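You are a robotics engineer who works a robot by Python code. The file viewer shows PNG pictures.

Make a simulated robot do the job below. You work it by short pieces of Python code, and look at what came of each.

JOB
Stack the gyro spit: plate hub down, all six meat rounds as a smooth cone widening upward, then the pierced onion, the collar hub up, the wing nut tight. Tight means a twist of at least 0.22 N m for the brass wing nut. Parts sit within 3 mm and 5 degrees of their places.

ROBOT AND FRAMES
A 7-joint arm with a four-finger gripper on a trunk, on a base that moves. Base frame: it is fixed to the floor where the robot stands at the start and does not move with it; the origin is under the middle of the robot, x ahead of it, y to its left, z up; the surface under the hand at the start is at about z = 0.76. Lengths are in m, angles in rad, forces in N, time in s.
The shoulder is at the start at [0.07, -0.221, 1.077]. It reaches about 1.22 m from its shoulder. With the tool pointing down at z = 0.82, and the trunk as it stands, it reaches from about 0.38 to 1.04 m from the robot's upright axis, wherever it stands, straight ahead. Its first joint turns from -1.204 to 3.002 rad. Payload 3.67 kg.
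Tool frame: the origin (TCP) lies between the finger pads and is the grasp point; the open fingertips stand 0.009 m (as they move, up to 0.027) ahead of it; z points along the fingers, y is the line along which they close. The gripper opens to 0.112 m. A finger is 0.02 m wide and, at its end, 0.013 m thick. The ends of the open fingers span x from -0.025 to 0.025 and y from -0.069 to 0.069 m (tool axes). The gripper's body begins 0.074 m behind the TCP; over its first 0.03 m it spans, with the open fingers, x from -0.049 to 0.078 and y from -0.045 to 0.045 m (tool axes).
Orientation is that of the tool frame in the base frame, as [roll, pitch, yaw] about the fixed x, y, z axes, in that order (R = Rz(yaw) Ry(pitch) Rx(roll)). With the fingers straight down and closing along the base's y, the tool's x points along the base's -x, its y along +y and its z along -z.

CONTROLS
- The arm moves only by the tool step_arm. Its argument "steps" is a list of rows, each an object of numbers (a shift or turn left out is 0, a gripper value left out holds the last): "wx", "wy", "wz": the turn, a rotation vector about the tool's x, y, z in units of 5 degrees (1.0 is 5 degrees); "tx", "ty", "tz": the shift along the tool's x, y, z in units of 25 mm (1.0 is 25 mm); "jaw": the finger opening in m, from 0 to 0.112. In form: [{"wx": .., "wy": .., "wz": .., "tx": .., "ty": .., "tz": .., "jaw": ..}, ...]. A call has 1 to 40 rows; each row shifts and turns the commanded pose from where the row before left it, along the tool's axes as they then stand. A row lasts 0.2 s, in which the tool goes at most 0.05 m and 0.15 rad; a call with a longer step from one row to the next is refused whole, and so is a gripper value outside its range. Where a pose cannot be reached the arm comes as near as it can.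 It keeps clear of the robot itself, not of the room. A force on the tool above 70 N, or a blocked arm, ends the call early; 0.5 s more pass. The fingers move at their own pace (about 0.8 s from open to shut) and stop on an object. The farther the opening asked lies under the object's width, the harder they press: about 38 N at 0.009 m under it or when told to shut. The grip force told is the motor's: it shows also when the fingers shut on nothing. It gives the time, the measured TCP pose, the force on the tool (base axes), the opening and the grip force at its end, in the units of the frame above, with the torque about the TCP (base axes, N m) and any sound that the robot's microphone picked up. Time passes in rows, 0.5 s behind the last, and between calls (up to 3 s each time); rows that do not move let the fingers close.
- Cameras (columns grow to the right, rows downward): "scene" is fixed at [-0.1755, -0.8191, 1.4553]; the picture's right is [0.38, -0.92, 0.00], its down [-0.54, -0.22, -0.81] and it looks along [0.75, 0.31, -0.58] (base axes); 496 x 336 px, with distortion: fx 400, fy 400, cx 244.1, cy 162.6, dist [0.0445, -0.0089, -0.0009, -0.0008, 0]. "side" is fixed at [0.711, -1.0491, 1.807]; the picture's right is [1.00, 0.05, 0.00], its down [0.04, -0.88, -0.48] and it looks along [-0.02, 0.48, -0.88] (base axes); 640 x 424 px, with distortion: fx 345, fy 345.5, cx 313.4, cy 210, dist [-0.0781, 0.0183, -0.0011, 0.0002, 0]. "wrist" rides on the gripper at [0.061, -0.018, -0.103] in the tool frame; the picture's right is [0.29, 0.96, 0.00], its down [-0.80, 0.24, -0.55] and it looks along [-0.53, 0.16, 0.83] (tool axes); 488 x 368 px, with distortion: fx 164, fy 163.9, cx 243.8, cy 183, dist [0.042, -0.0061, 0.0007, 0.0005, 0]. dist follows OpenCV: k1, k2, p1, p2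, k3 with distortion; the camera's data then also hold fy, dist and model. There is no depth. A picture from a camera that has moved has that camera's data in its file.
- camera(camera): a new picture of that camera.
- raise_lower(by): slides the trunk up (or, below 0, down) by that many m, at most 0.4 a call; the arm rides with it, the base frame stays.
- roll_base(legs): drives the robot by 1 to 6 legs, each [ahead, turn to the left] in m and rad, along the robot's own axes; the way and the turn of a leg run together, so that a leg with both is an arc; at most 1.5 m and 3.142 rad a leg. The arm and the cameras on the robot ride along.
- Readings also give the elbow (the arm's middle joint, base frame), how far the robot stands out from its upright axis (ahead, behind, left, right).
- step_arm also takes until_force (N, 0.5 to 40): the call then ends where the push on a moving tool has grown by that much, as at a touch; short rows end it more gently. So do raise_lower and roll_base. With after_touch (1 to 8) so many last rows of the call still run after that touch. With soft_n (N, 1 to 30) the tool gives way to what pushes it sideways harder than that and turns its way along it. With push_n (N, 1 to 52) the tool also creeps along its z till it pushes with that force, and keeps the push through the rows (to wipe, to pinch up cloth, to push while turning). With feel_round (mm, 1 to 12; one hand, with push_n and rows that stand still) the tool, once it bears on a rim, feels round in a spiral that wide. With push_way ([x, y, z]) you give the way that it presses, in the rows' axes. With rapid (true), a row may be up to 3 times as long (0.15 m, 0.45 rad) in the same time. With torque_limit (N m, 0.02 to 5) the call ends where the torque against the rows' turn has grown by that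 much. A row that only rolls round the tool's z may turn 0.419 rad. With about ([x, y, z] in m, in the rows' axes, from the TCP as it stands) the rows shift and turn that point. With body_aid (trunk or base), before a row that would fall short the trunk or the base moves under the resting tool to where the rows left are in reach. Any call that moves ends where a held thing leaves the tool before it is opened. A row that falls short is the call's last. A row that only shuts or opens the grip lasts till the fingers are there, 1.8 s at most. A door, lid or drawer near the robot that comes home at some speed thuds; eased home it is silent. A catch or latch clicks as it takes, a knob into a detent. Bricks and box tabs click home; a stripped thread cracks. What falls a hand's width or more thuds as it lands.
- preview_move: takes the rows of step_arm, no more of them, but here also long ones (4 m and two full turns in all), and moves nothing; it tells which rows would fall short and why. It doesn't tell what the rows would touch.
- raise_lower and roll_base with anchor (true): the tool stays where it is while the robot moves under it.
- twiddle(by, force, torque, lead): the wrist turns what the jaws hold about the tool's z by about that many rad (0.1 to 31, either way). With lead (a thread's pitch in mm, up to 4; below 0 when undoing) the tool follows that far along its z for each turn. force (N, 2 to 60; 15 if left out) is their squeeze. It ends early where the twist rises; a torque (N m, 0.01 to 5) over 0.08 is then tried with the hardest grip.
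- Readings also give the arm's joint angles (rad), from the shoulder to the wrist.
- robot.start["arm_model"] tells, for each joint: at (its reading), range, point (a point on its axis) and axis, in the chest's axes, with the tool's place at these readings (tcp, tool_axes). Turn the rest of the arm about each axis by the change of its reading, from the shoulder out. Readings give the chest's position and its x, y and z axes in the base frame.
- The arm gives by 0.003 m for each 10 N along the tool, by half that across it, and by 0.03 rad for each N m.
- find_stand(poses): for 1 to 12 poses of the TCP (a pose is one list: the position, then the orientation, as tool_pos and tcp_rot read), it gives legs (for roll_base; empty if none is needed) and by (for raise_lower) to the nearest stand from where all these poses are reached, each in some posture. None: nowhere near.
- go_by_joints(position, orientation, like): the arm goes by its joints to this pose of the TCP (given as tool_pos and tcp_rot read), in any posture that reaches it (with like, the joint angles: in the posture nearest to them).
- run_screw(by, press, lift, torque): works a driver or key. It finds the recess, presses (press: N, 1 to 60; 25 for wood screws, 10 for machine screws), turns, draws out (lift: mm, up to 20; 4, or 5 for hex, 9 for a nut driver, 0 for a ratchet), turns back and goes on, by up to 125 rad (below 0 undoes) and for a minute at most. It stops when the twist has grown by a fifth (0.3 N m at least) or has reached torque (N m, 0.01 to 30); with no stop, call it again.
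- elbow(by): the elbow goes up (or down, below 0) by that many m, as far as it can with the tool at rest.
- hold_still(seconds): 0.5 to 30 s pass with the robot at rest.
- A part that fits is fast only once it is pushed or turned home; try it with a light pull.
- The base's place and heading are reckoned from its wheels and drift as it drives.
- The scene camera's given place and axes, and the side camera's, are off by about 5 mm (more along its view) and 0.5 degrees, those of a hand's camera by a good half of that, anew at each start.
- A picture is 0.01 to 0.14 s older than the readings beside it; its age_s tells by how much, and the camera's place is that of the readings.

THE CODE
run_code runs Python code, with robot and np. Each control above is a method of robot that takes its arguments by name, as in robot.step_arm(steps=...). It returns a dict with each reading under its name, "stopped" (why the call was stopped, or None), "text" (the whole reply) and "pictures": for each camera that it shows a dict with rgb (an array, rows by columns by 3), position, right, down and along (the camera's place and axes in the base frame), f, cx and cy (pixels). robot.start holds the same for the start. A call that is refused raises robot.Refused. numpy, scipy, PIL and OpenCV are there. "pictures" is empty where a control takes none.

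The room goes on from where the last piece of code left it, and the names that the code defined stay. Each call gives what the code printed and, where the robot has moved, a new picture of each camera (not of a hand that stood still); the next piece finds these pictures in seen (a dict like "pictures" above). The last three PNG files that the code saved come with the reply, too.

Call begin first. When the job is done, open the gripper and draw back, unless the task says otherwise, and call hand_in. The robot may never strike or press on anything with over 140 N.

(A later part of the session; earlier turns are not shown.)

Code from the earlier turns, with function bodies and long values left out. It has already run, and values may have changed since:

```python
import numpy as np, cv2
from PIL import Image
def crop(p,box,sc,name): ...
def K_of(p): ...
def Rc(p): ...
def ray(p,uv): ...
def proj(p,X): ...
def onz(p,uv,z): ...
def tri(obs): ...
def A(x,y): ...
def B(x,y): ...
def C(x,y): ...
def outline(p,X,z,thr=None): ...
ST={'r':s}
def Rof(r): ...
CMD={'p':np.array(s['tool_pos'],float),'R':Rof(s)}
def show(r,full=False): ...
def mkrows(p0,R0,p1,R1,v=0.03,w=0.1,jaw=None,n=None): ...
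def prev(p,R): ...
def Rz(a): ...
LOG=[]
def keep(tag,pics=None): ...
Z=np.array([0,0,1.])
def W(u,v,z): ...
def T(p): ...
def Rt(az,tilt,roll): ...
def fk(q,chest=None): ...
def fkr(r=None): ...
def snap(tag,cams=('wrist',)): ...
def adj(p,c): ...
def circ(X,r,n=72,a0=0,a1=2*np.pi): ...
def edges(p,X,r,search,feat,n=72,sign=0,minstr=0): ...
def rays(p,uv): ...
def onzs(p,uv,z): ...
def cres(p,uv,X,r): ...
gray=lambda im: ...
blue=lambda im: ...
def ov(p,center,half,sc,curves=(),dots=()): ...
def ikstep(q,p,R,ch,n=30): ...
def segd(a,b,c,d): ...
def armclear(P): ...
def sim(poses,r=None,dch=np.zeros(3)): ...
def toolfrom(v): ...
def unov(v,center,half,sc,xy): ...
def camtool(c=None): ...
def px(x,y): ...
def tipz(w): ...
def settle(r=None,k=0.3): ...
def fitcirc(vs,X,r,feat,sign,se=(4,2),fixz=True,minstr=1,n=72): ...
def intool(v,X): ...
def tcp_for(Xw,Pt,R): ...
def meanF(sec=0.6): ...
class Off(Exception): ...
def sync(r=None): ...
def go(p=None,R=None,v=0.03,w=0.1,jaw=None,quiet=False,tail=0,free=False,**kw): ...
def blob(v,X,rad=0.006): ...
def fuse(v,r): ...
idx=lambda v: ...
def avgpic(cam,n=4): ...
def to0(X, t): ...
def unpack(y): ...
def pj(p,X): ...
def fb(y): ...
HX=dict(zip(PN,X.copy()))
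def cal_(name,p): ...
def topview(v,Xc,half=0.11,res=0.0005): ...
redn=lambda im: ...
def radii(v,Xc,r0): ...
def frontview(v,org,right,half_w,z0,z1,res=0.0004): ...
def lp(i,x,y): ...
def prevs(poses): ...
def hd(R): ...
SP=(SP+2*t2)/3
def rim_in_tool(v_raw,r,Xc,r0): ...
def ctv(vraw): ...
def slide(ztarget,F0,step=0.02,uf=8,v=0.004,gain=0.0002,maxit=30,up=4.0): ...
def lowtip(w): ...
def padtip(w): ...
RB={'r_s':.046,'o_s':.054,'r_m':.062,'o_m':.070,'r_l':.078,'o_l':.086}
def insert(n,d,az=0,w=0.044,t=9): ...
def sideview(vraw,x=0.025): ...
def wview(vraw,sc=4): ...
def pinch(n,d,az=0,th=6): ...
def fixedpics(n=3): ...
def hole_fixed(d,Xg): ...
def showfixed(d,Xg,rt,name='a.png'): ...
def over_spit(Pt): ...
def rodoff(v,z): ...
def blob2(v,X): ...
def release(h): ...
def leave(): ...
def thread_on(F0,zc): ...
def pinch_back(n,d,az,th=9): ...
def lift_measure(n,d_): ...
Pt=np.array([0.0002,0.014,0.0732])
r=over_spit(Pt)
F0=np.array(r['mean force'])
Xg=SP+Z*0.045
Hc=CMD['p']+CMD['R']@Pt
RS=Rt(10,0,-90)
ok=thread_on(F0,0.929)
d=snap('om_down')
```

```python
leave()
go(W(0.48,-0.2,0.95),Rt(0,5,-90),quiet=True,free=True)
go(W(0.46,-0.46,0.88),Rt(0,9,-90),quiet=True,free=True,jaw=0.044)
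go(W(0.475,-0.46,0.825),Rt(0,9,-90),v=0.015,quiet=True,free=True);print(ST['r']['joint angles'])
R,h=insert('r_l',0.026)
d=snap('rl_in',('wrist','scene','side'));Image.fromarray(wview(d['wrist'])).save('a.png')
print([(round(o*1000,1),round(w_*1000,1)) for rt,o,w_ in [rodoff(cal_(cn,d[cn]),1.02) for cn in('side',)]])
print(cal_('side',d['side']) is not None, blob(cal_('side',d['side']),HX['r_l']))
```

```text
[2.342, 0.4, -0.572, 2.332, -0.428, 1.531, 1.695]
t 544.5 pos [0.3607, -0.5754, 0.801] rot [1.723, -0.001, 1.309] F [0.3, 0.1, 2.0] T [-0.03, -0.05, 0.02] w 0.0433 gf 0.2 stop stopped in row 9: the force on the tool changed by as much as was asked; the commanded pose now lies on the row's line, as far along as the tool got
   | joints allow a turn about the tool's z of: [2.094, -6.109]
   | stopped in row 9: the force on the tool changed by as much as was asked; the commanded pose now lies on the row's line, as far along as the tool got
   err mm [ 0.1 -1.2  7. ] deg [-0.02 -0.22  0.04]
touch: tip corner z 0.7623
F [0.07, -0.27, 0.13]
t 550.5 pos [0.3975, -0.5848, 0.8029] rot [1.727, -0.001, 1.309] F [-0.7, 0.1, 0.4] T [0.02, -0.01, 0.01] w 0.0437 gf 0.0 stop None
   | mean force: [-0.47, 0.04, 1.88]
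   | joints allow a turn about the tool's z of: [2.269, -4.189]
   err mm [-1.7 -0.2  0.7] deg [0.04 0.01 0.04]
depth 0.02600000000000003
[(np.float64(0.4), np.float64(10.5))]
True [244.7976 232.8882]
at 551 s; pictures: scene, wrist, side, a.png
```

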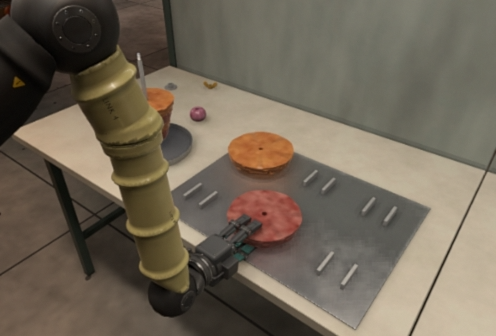

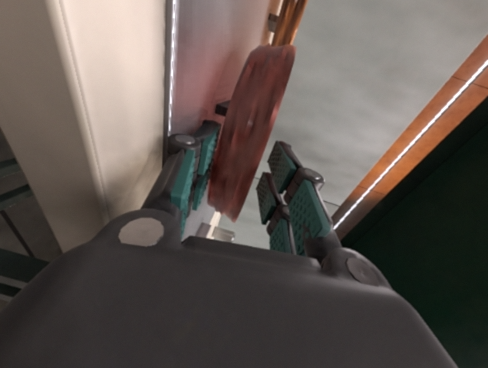

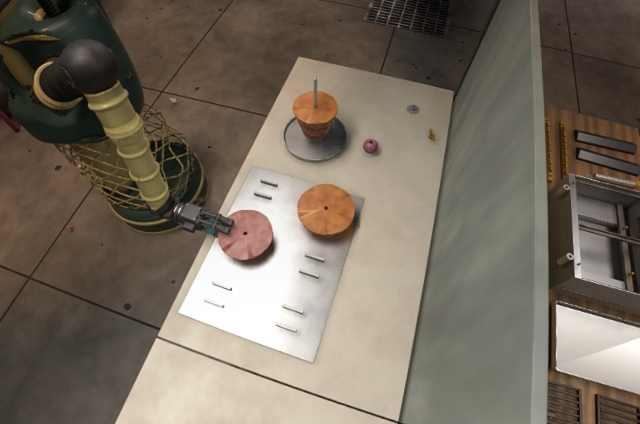

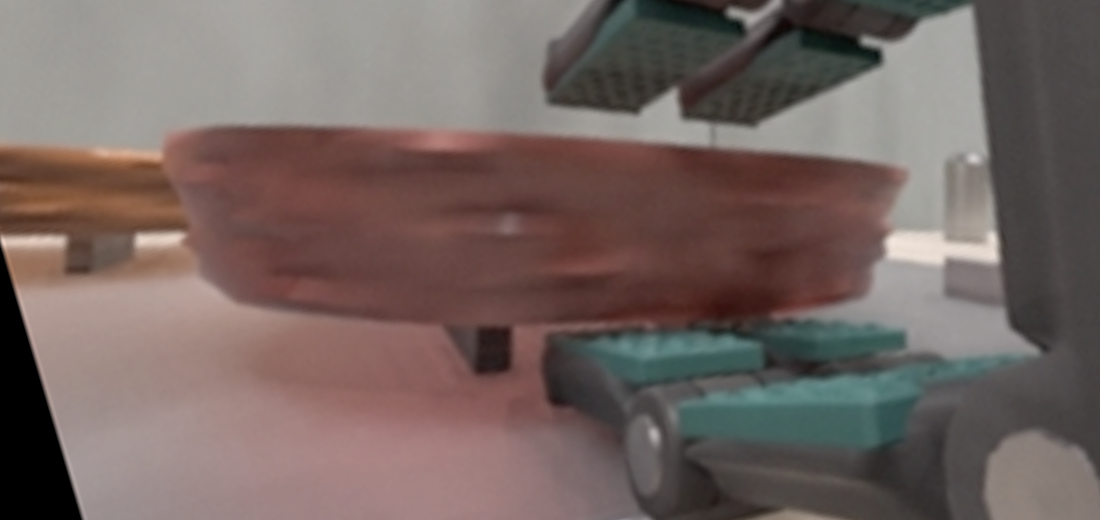

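```python
pinch('r_l',0.026)
Pm=lift_measure('r_l',0.026);print(ST['r']['chest position'])
```

```text
shift [-2.1872  0.6825  4.3205]
0.04 0.0404 0.5 [-0.4, 0.3, -2.1]
0.036 0.0356 1.2 [-0.1, -0.2, -2.1]
0.032 0.0323 0.8 [-1.0, 1.0, -2.2]
0.0299 15.4 [0.6, -1.5, -0.9]
t 556.6 pos [0.3963, -0.5838, 0.8061] rot [1.681, 0.0, 1.299] F [0.5, -0.1, -0.9] T [0.0, -0.04, -0.1] w 0.0299 gf 37.5 stop None
   | mean force: [0.47, -0.78, -0.08]
   | joints allow a turn about the tool's z of: [2.269, -4.363]
   err mm [-0.7  0.1 -0.4] deg [ 0.08  0.3  -0.52]
t 559.1 pos [0.3964, -0.5835, 0.8329] rot [1.681, -0.004, 1.303] F [0.6, 0.1, -6.7] T [0.17, 0.52, -0.01] w 0.0299 gf 37.5 stop None
   | mean force: [0.52, 0.11, -6.65]
   | joints allow a turn about the tool's z of: [2.269, -4.363]
   err mm [-0.6  0.4  1.4] deg [ 0.3   0.24 -0.29]
scene [264.6424 204.0253] depth 51 on level of guess: [-1.2  0.6  0. ]
side [244.1301 229.3593] depth 84 on level of guess: [-0.1  0.6  0. ]
hole-guess mm [-0.3  1.  -0.8] [0.0, 0.0]
[ 0.842  14.1281 78.5769] [ 0. 15. 79.]
[-0.2583, 0.0005, 1.0267]
at 559 s; pictures: scene, wrist, side, b.png, a.png
```

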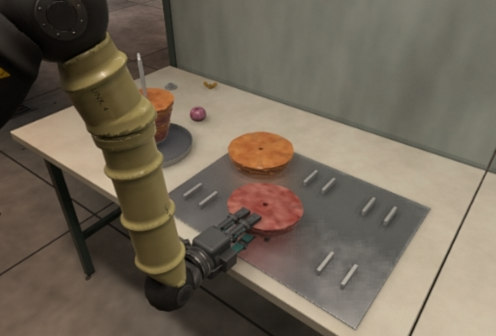

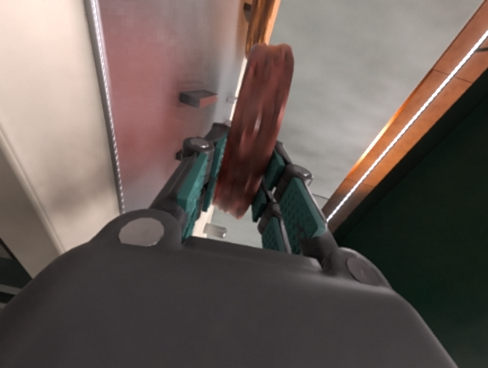

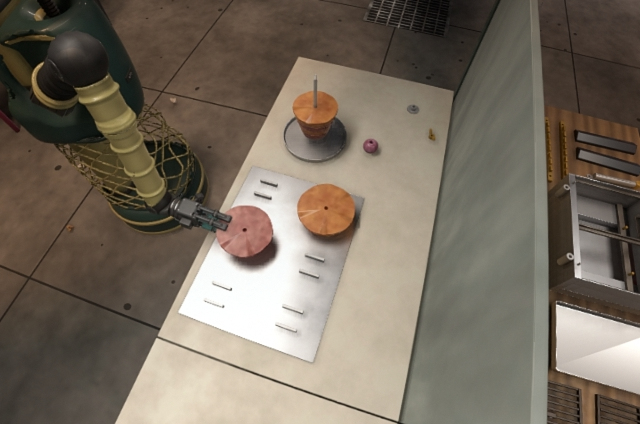

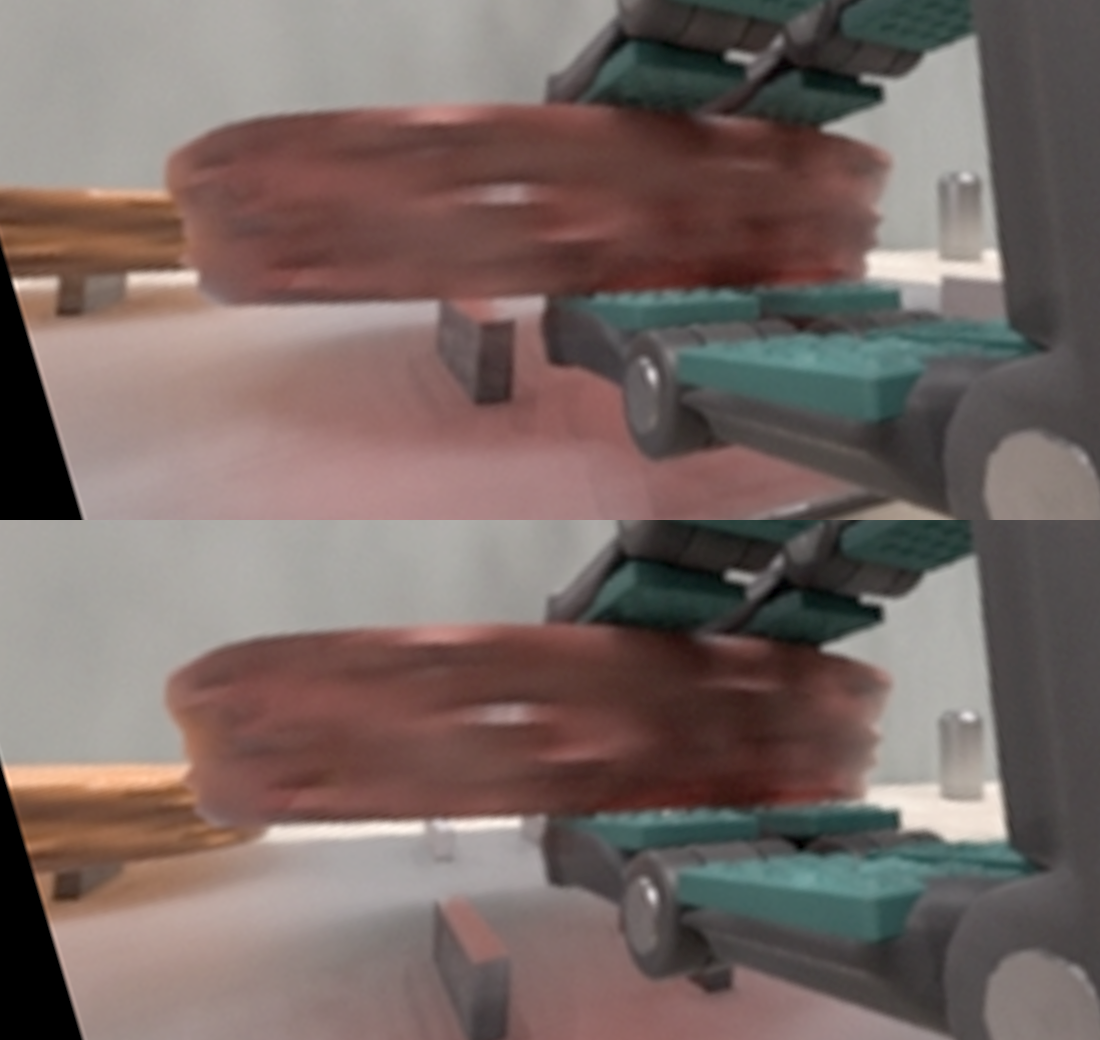

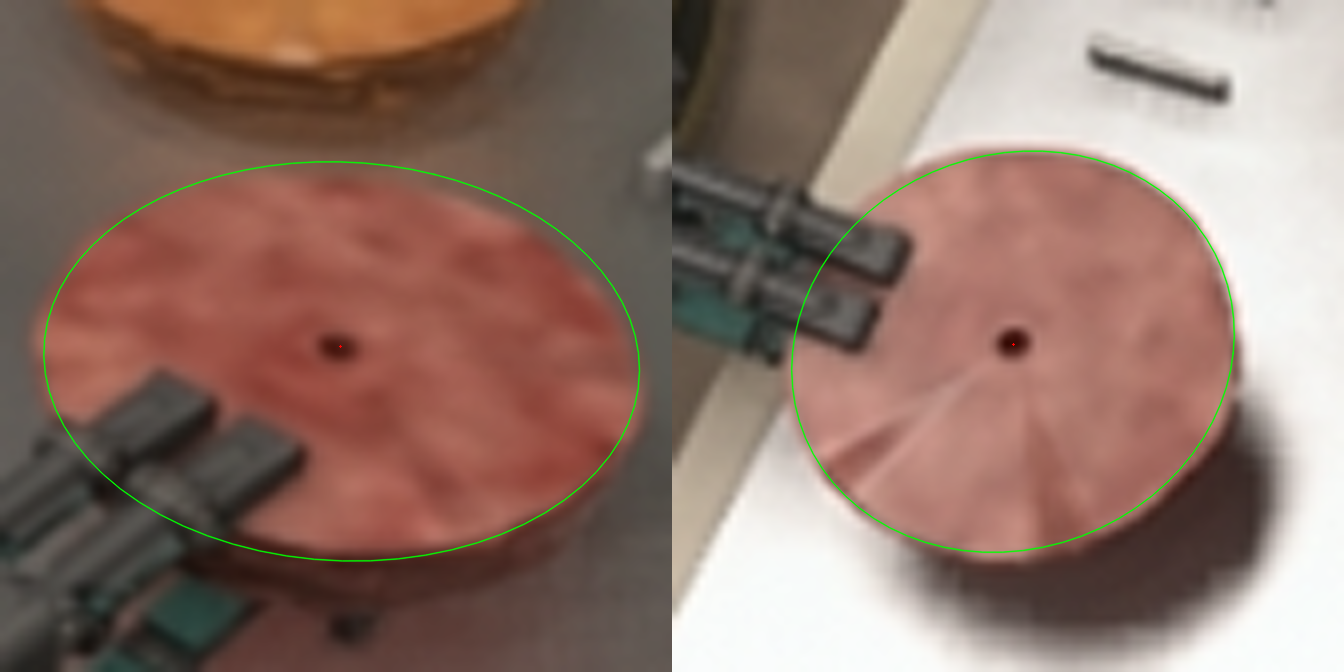

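```python
Pt=np.array([0.0012,0.0145,0.0793])
r=over_spit(Pt);F0=np.array(r['mean force']);print(r['chest position'])
d=fixedpics();Xg=SP+Z*0.045
Xh=hole_fixed(d,Xg);showfixed(d,Xg,RB['r_l']+0.008)
```

```text
t 571.8 pos [0.5961, -0.158, 1.0948] rot [1.574, 0.0, 1.477] F [0.6, 0.7, -7.6] T [0.06, 0.52, -0.01] w 0.0299 gf 37.7 stop None
   | mean force: [-0.21, -0.29, -7.1]
   | joints allow a turn about the tool's z of: [3.84, -0.175]
   err mm [ 1.3 -2.   0.1] deg [ 0.02  0.18 -0.32]
[-0.2591, 0.0011, 1.0262]
scene [135.7912  36.1324] depth 37 on level of guess: [ 0.9 -2.2  0. ]
side [315.4487  62.8428] depth 60 on level of guess: [ 1.4 -3.2  0. ]
hole-guess mm [ 1.3 -2.1 -0.4] [0.0003, 0.0003]
at 572 s; pictures: scene, wrist, side, a.png
```

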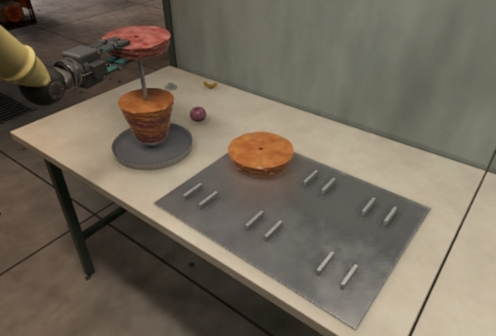

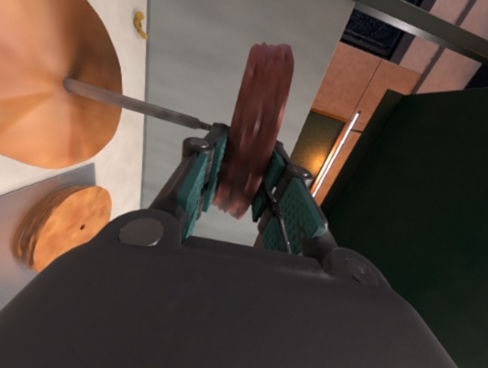

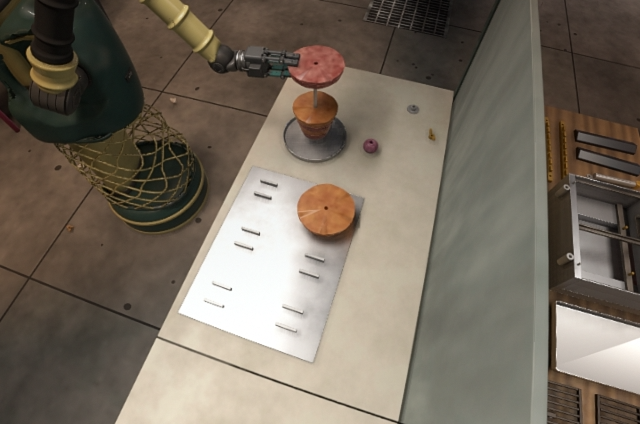

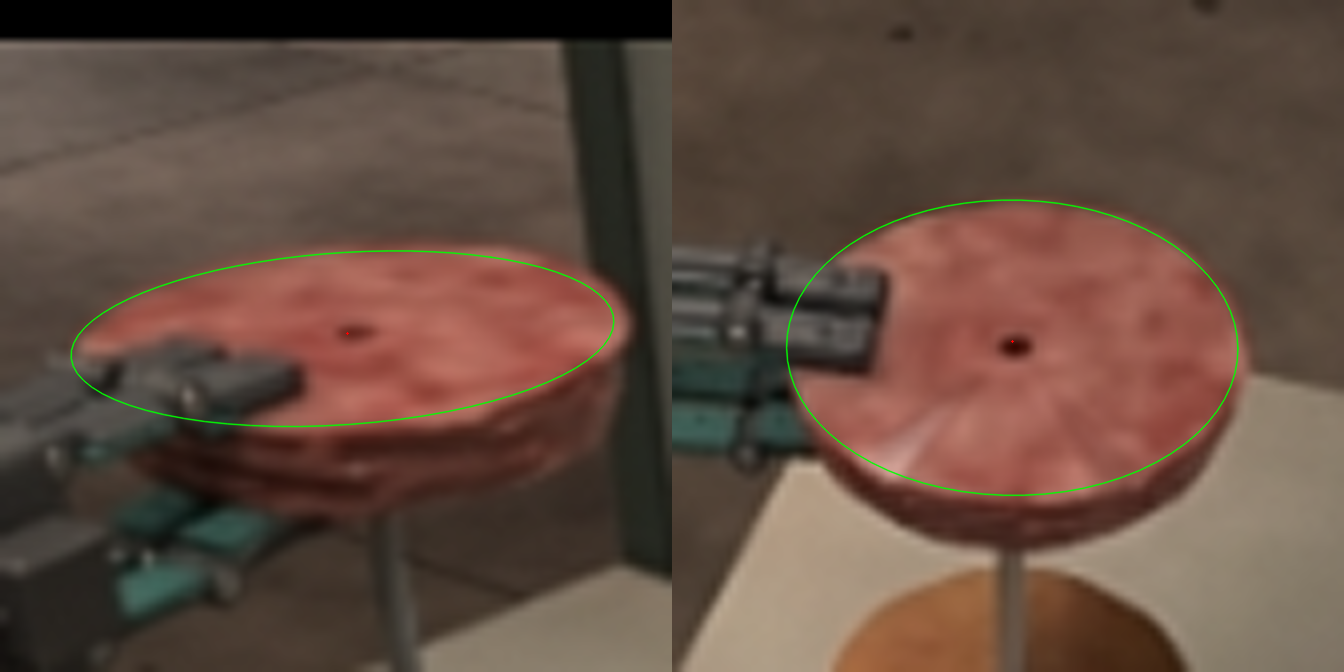

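```python
def centre(Xh,Xg):
    e=(Xh-Xg)-np.array([0,0.0004,0]);e[2]=0
    go(CMD['p']-e,quiet=True,tail=2);d=fixedpics();return hole_fixed(d,Xg)
Xh=centre(Xh,Xg)
if np.linalg.norm((Xh-Xg)[:2])<0.0018:
    ok=thread_on(F0,0.959)
    d=snap('rl_down');Image.fromarray(wview(d['wrist'])).save('b.png')
    if ok: release(hd(RS))
```

```text
scene [134.6795  36.2586] depth 38 on level of guess: [-1.1 -0.1  0. ]
side [314.9539  62.3985] depth 64 on level of guess: [-0.2 -1.2  0. ]
hole-guess mm [-0.3  0.2 -0.6] [0.0004, 0.0004]
z 1.0378 xy [0.5946, -0.1542] cmd [ 0.5939 -0.1541  1.0377] dF [ 1.4 -1.4  1. ] T [0.05, 0.47, -0.13] w 0.0299 
z 1.0099 xy [0.5946, -0.1544] cmd [ 0.5942 -0.1543  1.0097] dF [-0.2 -1.   0. ] T [0.03, 0.59, -0.13] w 0.0299 
z 0.9806 xy [0.5949, -0.1539] cmd [ 0.5942 -0.1543  0.9817] dF [-0.3 -1.7  0.7] T [0.07, 0.53, -0.14] w 0.0299 
z 0.9705 xy [0.5944, -0.1549] cmd [ 0.5941 -0.1547  0.97  ] dF [-0.2 -1.6  1.4] T [0.05, 0.51, -0.22] w 0.0299 
there
t 589.3 pos [0.5952, -0.1556, 0.9598] rot [1.568, -0.002, 1.484] F [-0.1, 0.6, -1.9] T [0.11, 0.53, 0.0] w 0.0299 gf 37.5 stop stopped in row 9: the force on the tool changed by as much as was asked; the commanded pose now lies on the row's line, as far along as the tool got
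   | joints allow a turn about the tool's z of: [3.665, -0.175]
   | stopped in row 9: the force on the tool changed by as much as was asked; the commanded pose now lies on the row's line, as far along as the tool got
   err mm [ 1.1 -0.6 10.8] deg [ 0.1  -0.22  0.17]
z 0.9597 xy [0.5951, -0.1554] cmd [ 0.5941 -0.155   0.9598] dF [-0.1  0.   5.2] T [0.08, 0.54, 0.01] w 0.0299 STOP
stopped at 0.9598 expected 0.959
open [0.54, -0.42, -8.81] 0.0409
eased [-0.34, -1.87, -4.58] 0.0404
[0.5861, -0.1553, 0.9638] [2.3, -0.29, -3.55] [0.03, 0.04, 0.04] []
[0.5779, -0.1533, 0.9635] [3.21, -0.58, -6.19] [0.02, 0.02, 0.03] []
[0.5679, -0.1517, 0.963] [3.33, -0.83, -5.72] [-0.07, 0.07, -0.07] []
[0.5585, -0.1533, 0.9641] [0.12, 0.19, 0.11] [-0.04, -0.02, -0.01] []
[0.5505, -0.1512, 0.9648] [-0.38, -0.07, -0.34] [0.01, -0.01, 0.01] []
at 603 s; pictures: scene, wrist, side, b.png, a.png
```

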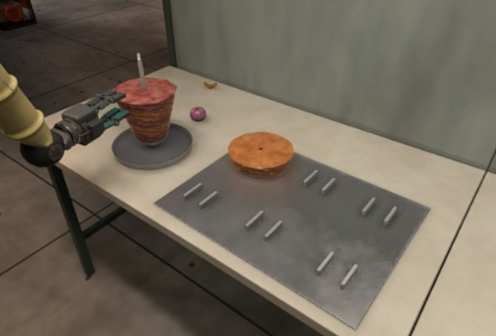

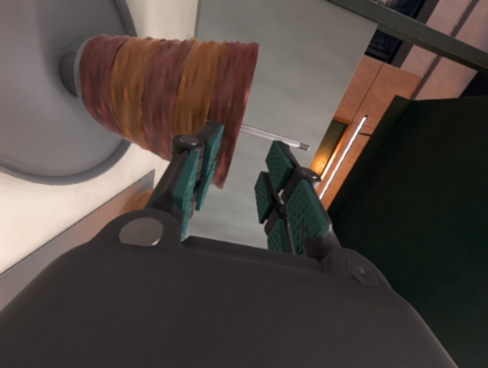

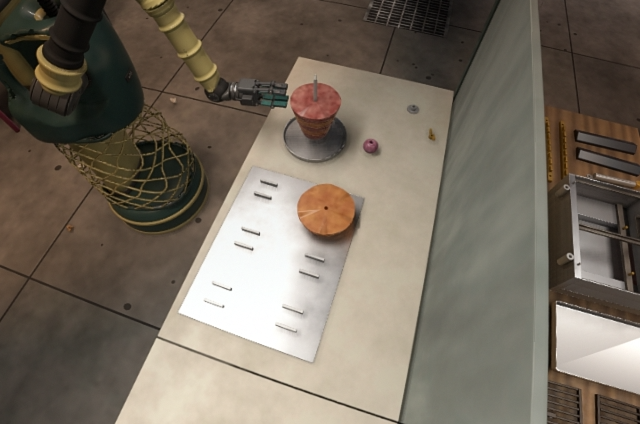

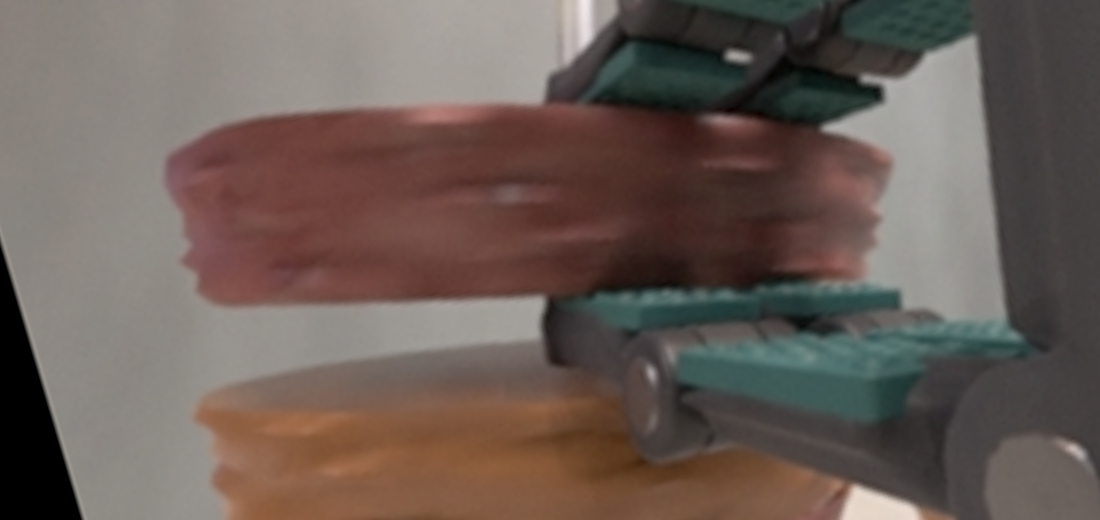

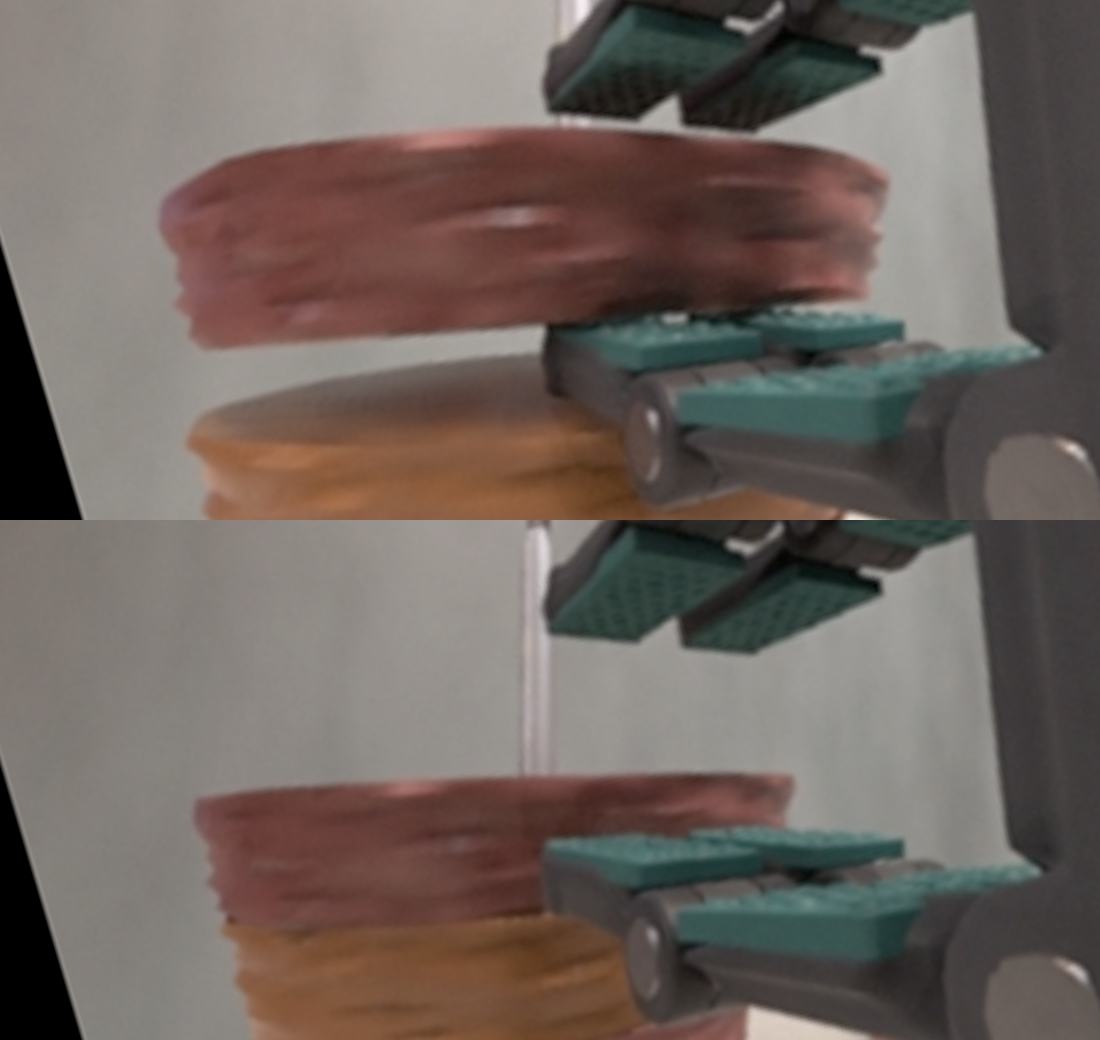

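```python
leave()
go(W(0.48,-0.25,0.96),Rt(5,5,-90),quiet=True,free=True)
go(W(0.66,-0.33,0.92),Rt(12,9,-90),quiet=True,free=True,jaw=0.07)
R=Rt(12,9,-90);c=np.r_[HX['o_l'][:2],0]
go(tcp_for(c-hd(R)*(RB['o_l']+0.019)+Z*0.83,lowtip(0.07),R),R,quiet=True,free=True,v=0.02,tail=1)
go(tcp_for(c-hd(R)*(RB['o_l']+0.019)+Z*0.78,lowtip(0.07),R),R,v=0.005,until_force=4,quiet=True);print(ST['r']['joint angles'],ST['r']['elbow'])
R,h=insert('o_l',0.026,az=12,w=0.07)
d=snap('ol_in',('wrist','scene','side'));Image.fromarray(wview(d['wrist'])).save('a.png')
print(blob(cal_('side',d['side']),HX['o_l']))
```

```text
[2.246, 0.309, -0.276, 1.873, -0.405, 1.112, 1.737] [0.2162, -0.392, 1.3063]
t 615.1 pos [0.6078, -0.4916, 0.8151] rot [1.727, -0.005, 1.514] F [0.6, 1.0, 2.5] T [0.02, 0.02, 0.0] w 0.0697 gf 0.0 stop stopped in row 9: the force on the tool changed by as much as was asked; the commanded pose now lies on the row's line, as far along as the tool got
   | joints allow a turn about the tool's z of: [2.618, -5.76]
   | stopped in row 9: the force on the tool changed by as much as was asked; the commanded pose now lies on the row's line, as far along as the tool got
   err mm [-0.2  1.8  8.2] deg [ 0.2  -0.01 -0.14]
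touch: tip corner z 0.7641
F [-0.02, -0.03, 0.38]
t 621.3 pos [0.6483, -0.4935, 0.817] rot [1.727, -0.005, 1.514] F [0.2, 0.1, -0.2] T [-0.01, -0.03, 0.03] w 0.0699 gf 0.1 stop None
   | mean force: [-0.35, 0.36, -0.29]
   | joints allow a turn about the tool's z of: [3.491, -5.76]
   err mm [-0.1  2.1  0.7] deg [ 0.2  -0.01 -0.14]
depth 0.025999999999999947
[325.6243 207.6036]
at 621 s; pictures: scene, wrist, side, a.png
```

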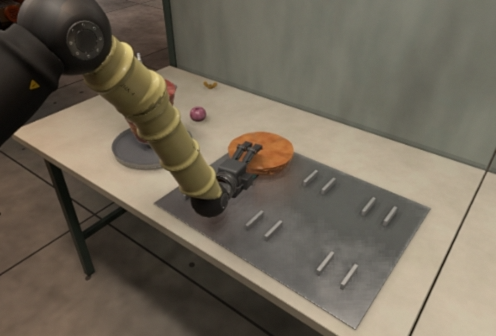

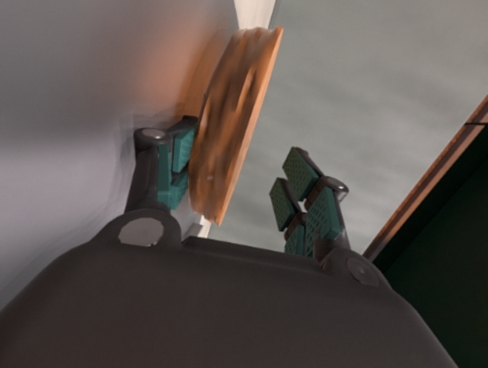

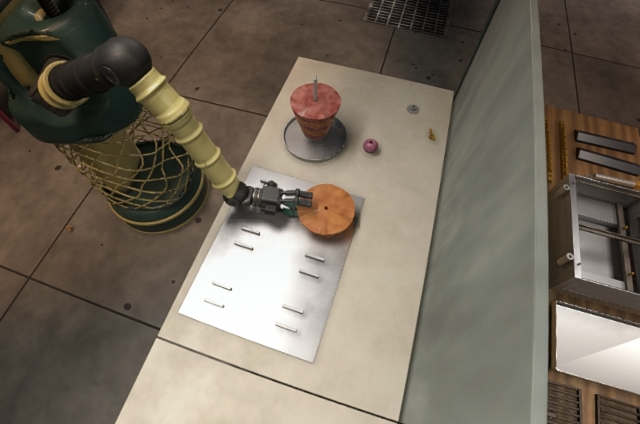

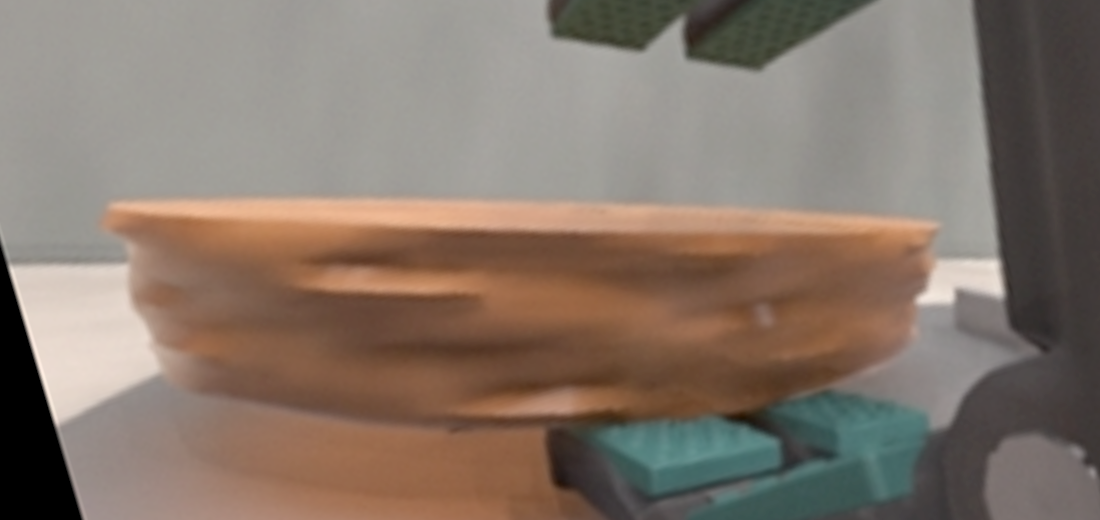

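```python
def pinch_back(n,d,az,th=9,up=0.0025):
    R=Rt(az,th,-90);h=hd(R);c=np.r_[HX[n][:2],0];L=RB[n]+0.032
    E=c+h*(0.032-L*np.cos(np.radians(th)))+Z*(0.780+up+L*np.sin(np.radians(th)))
    p=E-R@np.array([0,-0.015,tipz(0.03)-d]);print('shift',(p-CMD['p'])*1000);p0=CMD['p'].copy()
    js=[0.066,0.062,0.058,0.054,0.050,0.046,0.042,0.038,0.034]
    for i,j in enumerate(js):
        r=go(p0+(p-p0)*(i+1)/len(js),R,jaw=j,tail=1,quiet=True);print(j,r['width'],r['grasp_force'],r['force'])
    r=go(jaw=0.027,tail=2,quiet=True);print(r['width'],r['grasp_force'],r['force'])
    r=go(jaw=0.012,tail=3)
pinch_back('o_l',0.026,12)
Pm=lift_measure('o_l',0.026);print(ST['r']['chest position'])
```

```text
shift [-5.9491  0.1137 -0.369 ]
0.066 0.0662 0.6 [0.5, 0.2, -1.9]
0.062 0.0621 1.4 [-0.5, -0.9, -2.6]
0.058 0.0578 1.2 [-0.9, -0.7, -2.0]
0.054 0.0541 1.2 [0.0, -0.1, -2.7]
0.05 0.0503 1.2 [-0.5, -0.2, -2.7]
0.046 0.0469 1.0 [-0.5, -0.6, -2.7]
0.042 0.042 0.9 [0.1, 0.4, -2.5]
0.038 0.0382 1.1 [0.5, 0.6, -1.3]
0.034 0.0345 1.3 [1.4, 0.1, -2.1]
0.03 12.6 [0.1, -0.7, -0.6]
t 630.9 pos [0.6437, -0.4934, 0.8156] rot [1.736, -0.004, 1.519] F [0.9, -0.6, -1.6] T [0.1, 0.15, -0.06] w 0.03 gf 37.6 stop None
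   | mean force: [0.75, -0.55, -0.76]
   | joints allow a turn about the tool's z of: [3.491, -5.76]
   err mm [ 1.2  2.1 -0.3] deg [0.25 0.45 0.08]
t 633.4 pos [0.6423, -0.4939, 0.8399] rot [1.735, 0.001, 1.518] F [0.7, -0.3, -8.6] T [0.04, 0.73, 0.03] w 0.03 gf 37.1 stop None
   | mean force: [-0.05, -0.33, -8.2]
   | joints allow a turn about the tool's z of: [3.491, -5.76]
   err mm [-0.2  1.6 -1. ] deg [-0.04  0.41  0.02]
scene [261.1453 138.384 ] depth 30 on level of guess: [ 1.3 -0.3  0. ]
side [327.7241 203.1644] depth 72 on level of guess: [ 0.3 -1.2  0. ]
hole-guess mm [ 0.3 -1.   0.5] [0.0004, 0.0004]
[-1.0197 15.5325 87.2751] [ 0. 15. 87.]
[-0.2583, 0.0004, 1.0253]
at 633 s; pictures: scene, wrist, side, b.png, a.png
```

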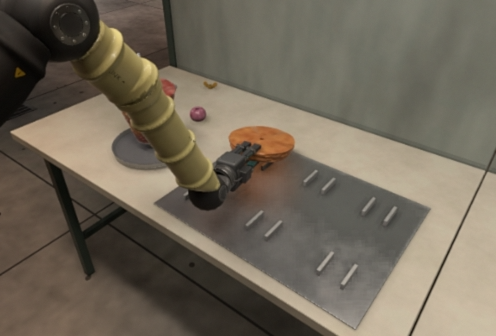

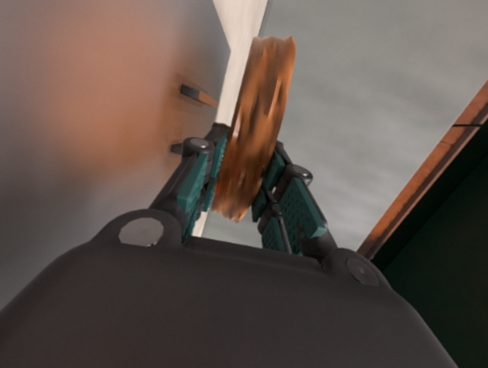

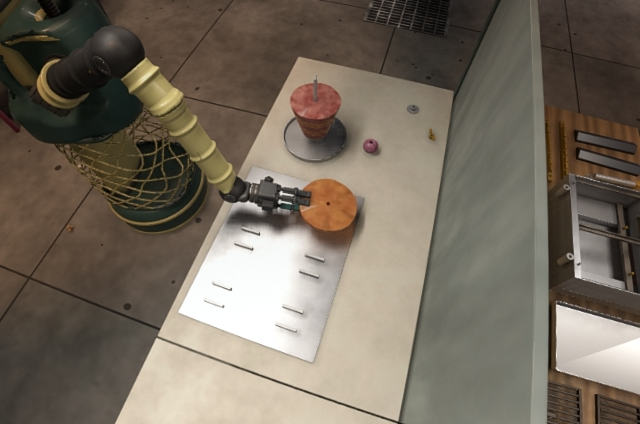

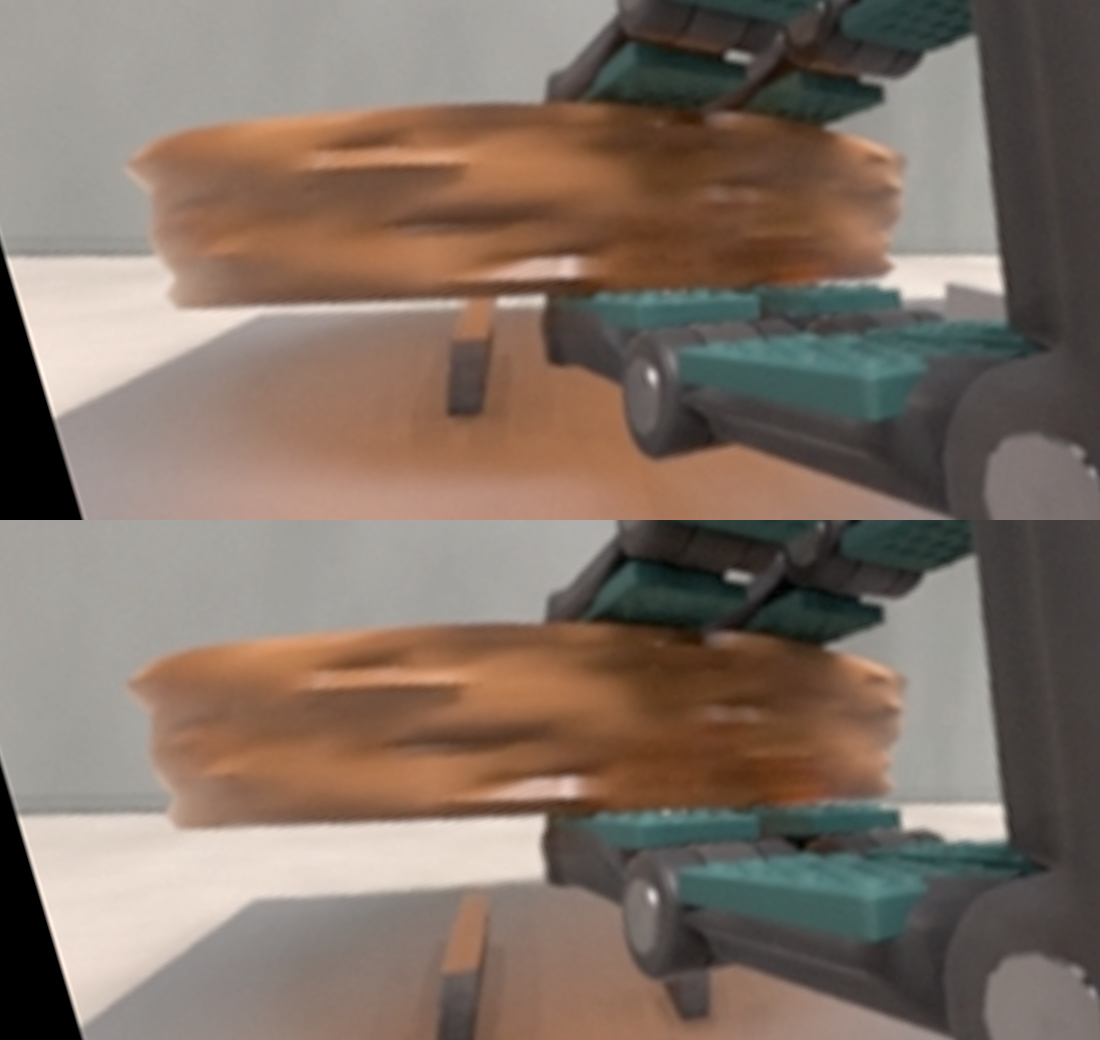

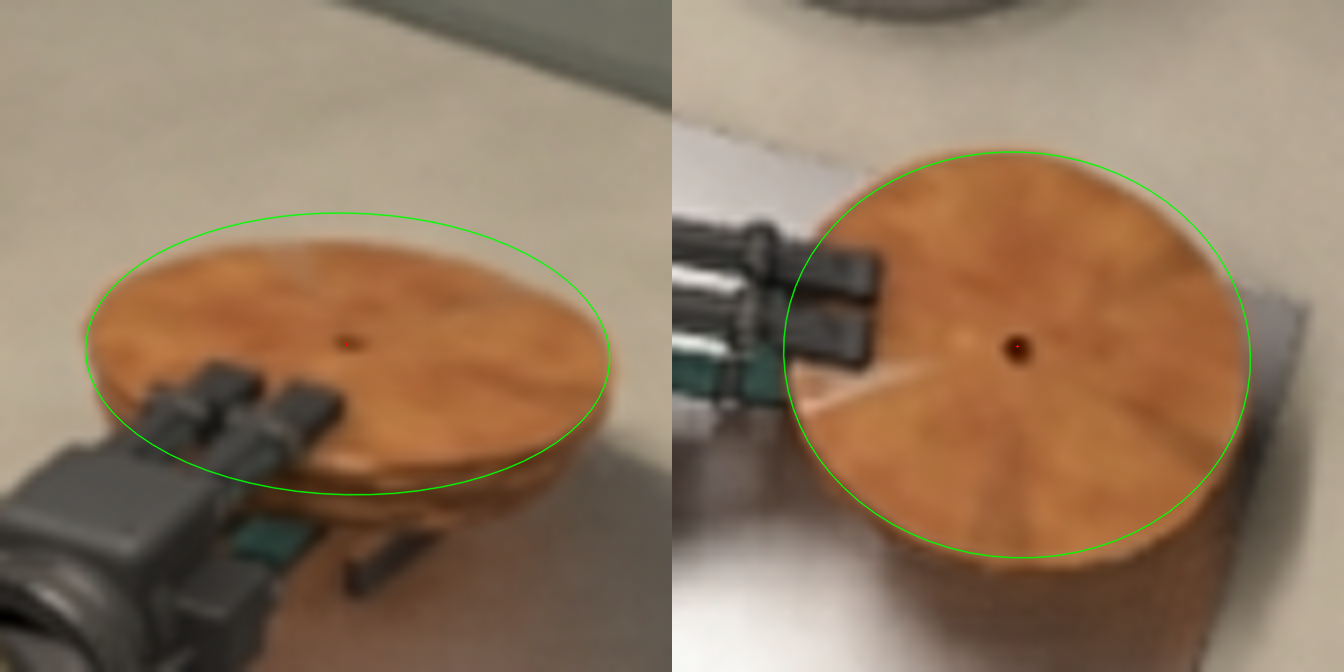

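```python
Pt=np.array([-0.001,0.015,0.0876])
r=over_spit(Pt);F0=np.array(r['mean force']);print(r['chest position'])
d=fixedpics();Xg=SP+Z*0.045
Xh=hole_fixed(d,Xg)
Xh=centre(Xh,Xg);showfixed(LOG[-1][1],Xg,RB['o_l']+0.008)
```

```text
t 645.3 pos [0.5862, -0.1526, 1.0953] rot [1.573, 0.0, 1.481] F [0.3, 0.0, -8.7] T [0.08, 0.7, 0.02] w 0.03 gf 37.3 stop None
   | mean force: [-0.27, 0.33, -8.64]
   | joints allow a turn about the tool's z of: [3.84, -0.175]
   err mm [-0.5  0.5  1.1] deg [ 0.01  0.13 -0.09]
[-0.2588, 0.0011, 1.0234]
scene [135.4503  36.3295] depth 46 on level of guess: [-0.7 -2.3  0. ]
side [315.0433  62.7495] depth 78 on level of guess: [ 0.1 -2.8  0. ]
hole-guess mm [ 0.1 -1.8 -0.5] [0.0002, 0.0002]
scene [134.6971  36.15  ] depth 47 on level of guess: [-0.3  0.3  0. ]
side [315.2578  62.2415] depth 83 on level of guess: [ 0.7 -0.4  0. ]
hole-guess mm [ 0.6  0.8 -0.6] [0.0003, 0.0003]
at 646 s; pictures: scene, wrist, side, a.png
```

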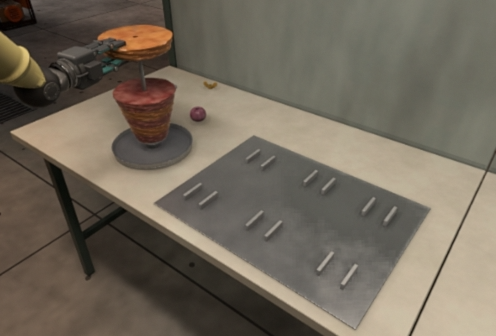

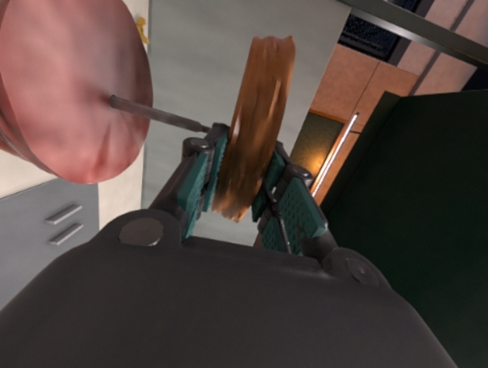

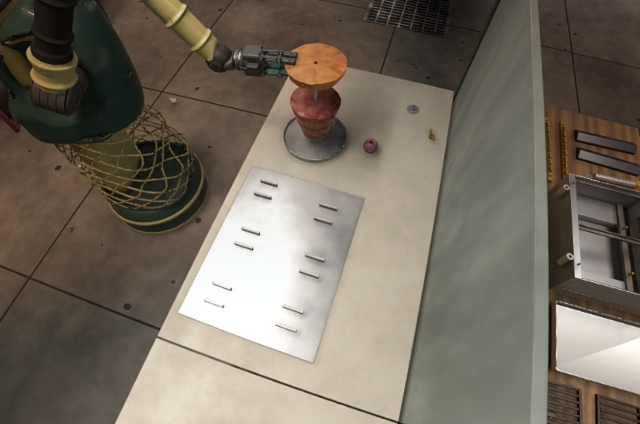

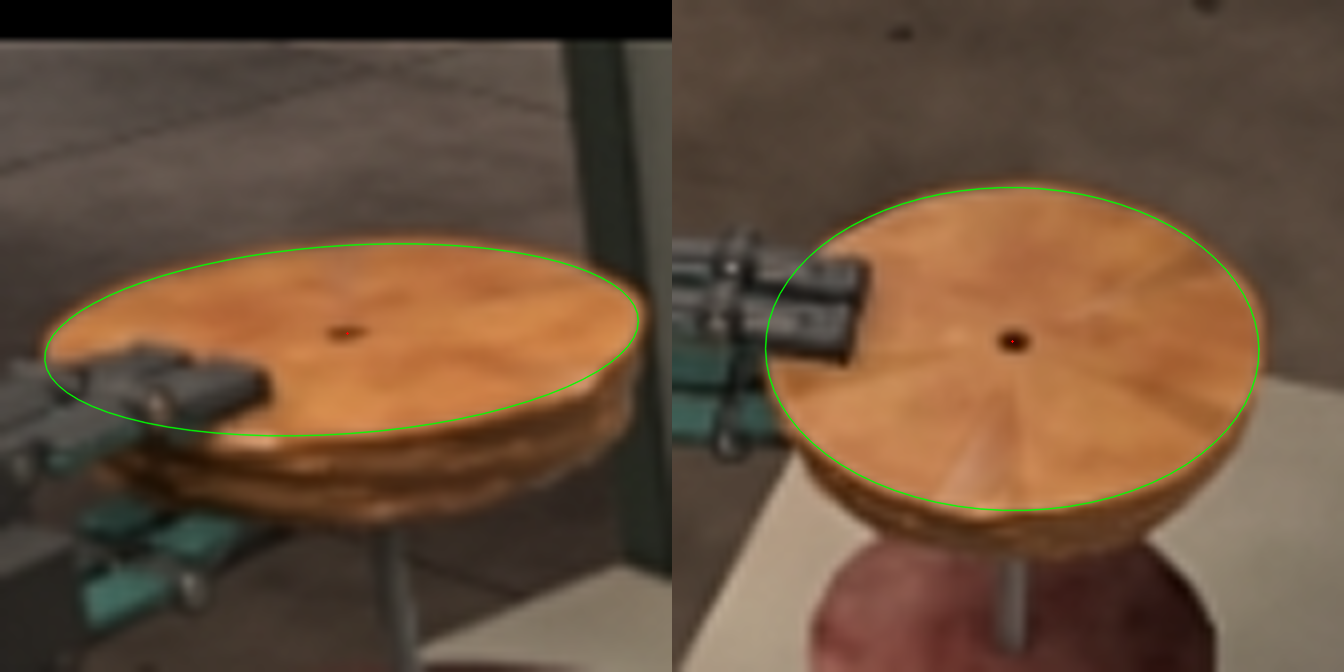

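```python
go(CMD['p']+[-0.0003,-0.0006,0],quiet=True,tail=1)
ok=thread_on(F0,0.9895)
d=snap('ol_down');Image.fromarray(wview(d['wrist'])).save('b.png')
if ok: release(hd(RS))
```

```text
z 1.0364 xy [0.5858, -0.1505] cmd [ 0.5862 -0.1513  1.0372] dF [ 0.4 -0.7  0.4] T [0.12, 0.72, -0.02] w 0.03 
z 1.0095 xy [0.5861, -0.1515] cmd [ 0.5862 -0.1513  1.0092] dF [ 0.2 -0.5  0.2] T [0.07, 0.72, -0.01] w 0.03 
z 0.9993 xy [0.586, -0.1523] cmd [ 0.5862 -0.1513  1.0005] dF [1.5 0.4 0.2] T [0.09, 0.76, 0.03] w 0.03 
there
t 660.5 pos [0.5869, -0.1509, 0.9897] rot [1.573, -0.002, 1.48] F [0.3, 0.3, -4.3] T [0.15, 0.76, 0.02] w 0.03 gf 37.0 stop stopped in row 10: the force on the tool changed by as much as was asked; the commanded pose now lies on the row's line, as far along as the tool got
   | joints allow a turn about the tool's z of: [3.665, -0.175]
   | stopped in row 10: the force on the tool changed by as much as was asked; the commanded pose now lies on the row's line, as far along as the tool got
   err mm [ 0.4  0.3 10.2] deg [ 0.12  0.08 -0.12]
z 0.9897 xy [0.5869, -0.1509] cmd [ 0.5865 -0.1512  0.9897] dF [ 0.4 -0.1  3.9] T [0.14, 0.67, 0.02] w 0.03 STOP
stopped at 0.9897 expected 0.9895
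open [0.25, 0.08, -6.45] 0.0402
eased [-0.78, 0.61, -3.01] 0.0402
[0.5794, -0.1501, 0.9948] [4.02, 0.13, -6.19] [0.07, 0.02, 0.02] []
[0.5708, -0.1516, 0.9929] [3.18, 0.23, -6.58] [0.01, 0.04, -0.01] []
[0.5617, -0.1512, 0.9937] [4.76, 0.49, -7.52] [-0.05, 0.12, -0.03] []
[0.5501, -0.1486, 0.9942] [0.12, -0.05, -0.03] [0.0, -0.01, 0.06] []
[0.5428, -0.1477, 0.9952] [0.54, -0.16, 0.01] [0.01, 0.01, 0.03] []
at 674 s; pictures: scene, wrist, side, b.png, a.png
```

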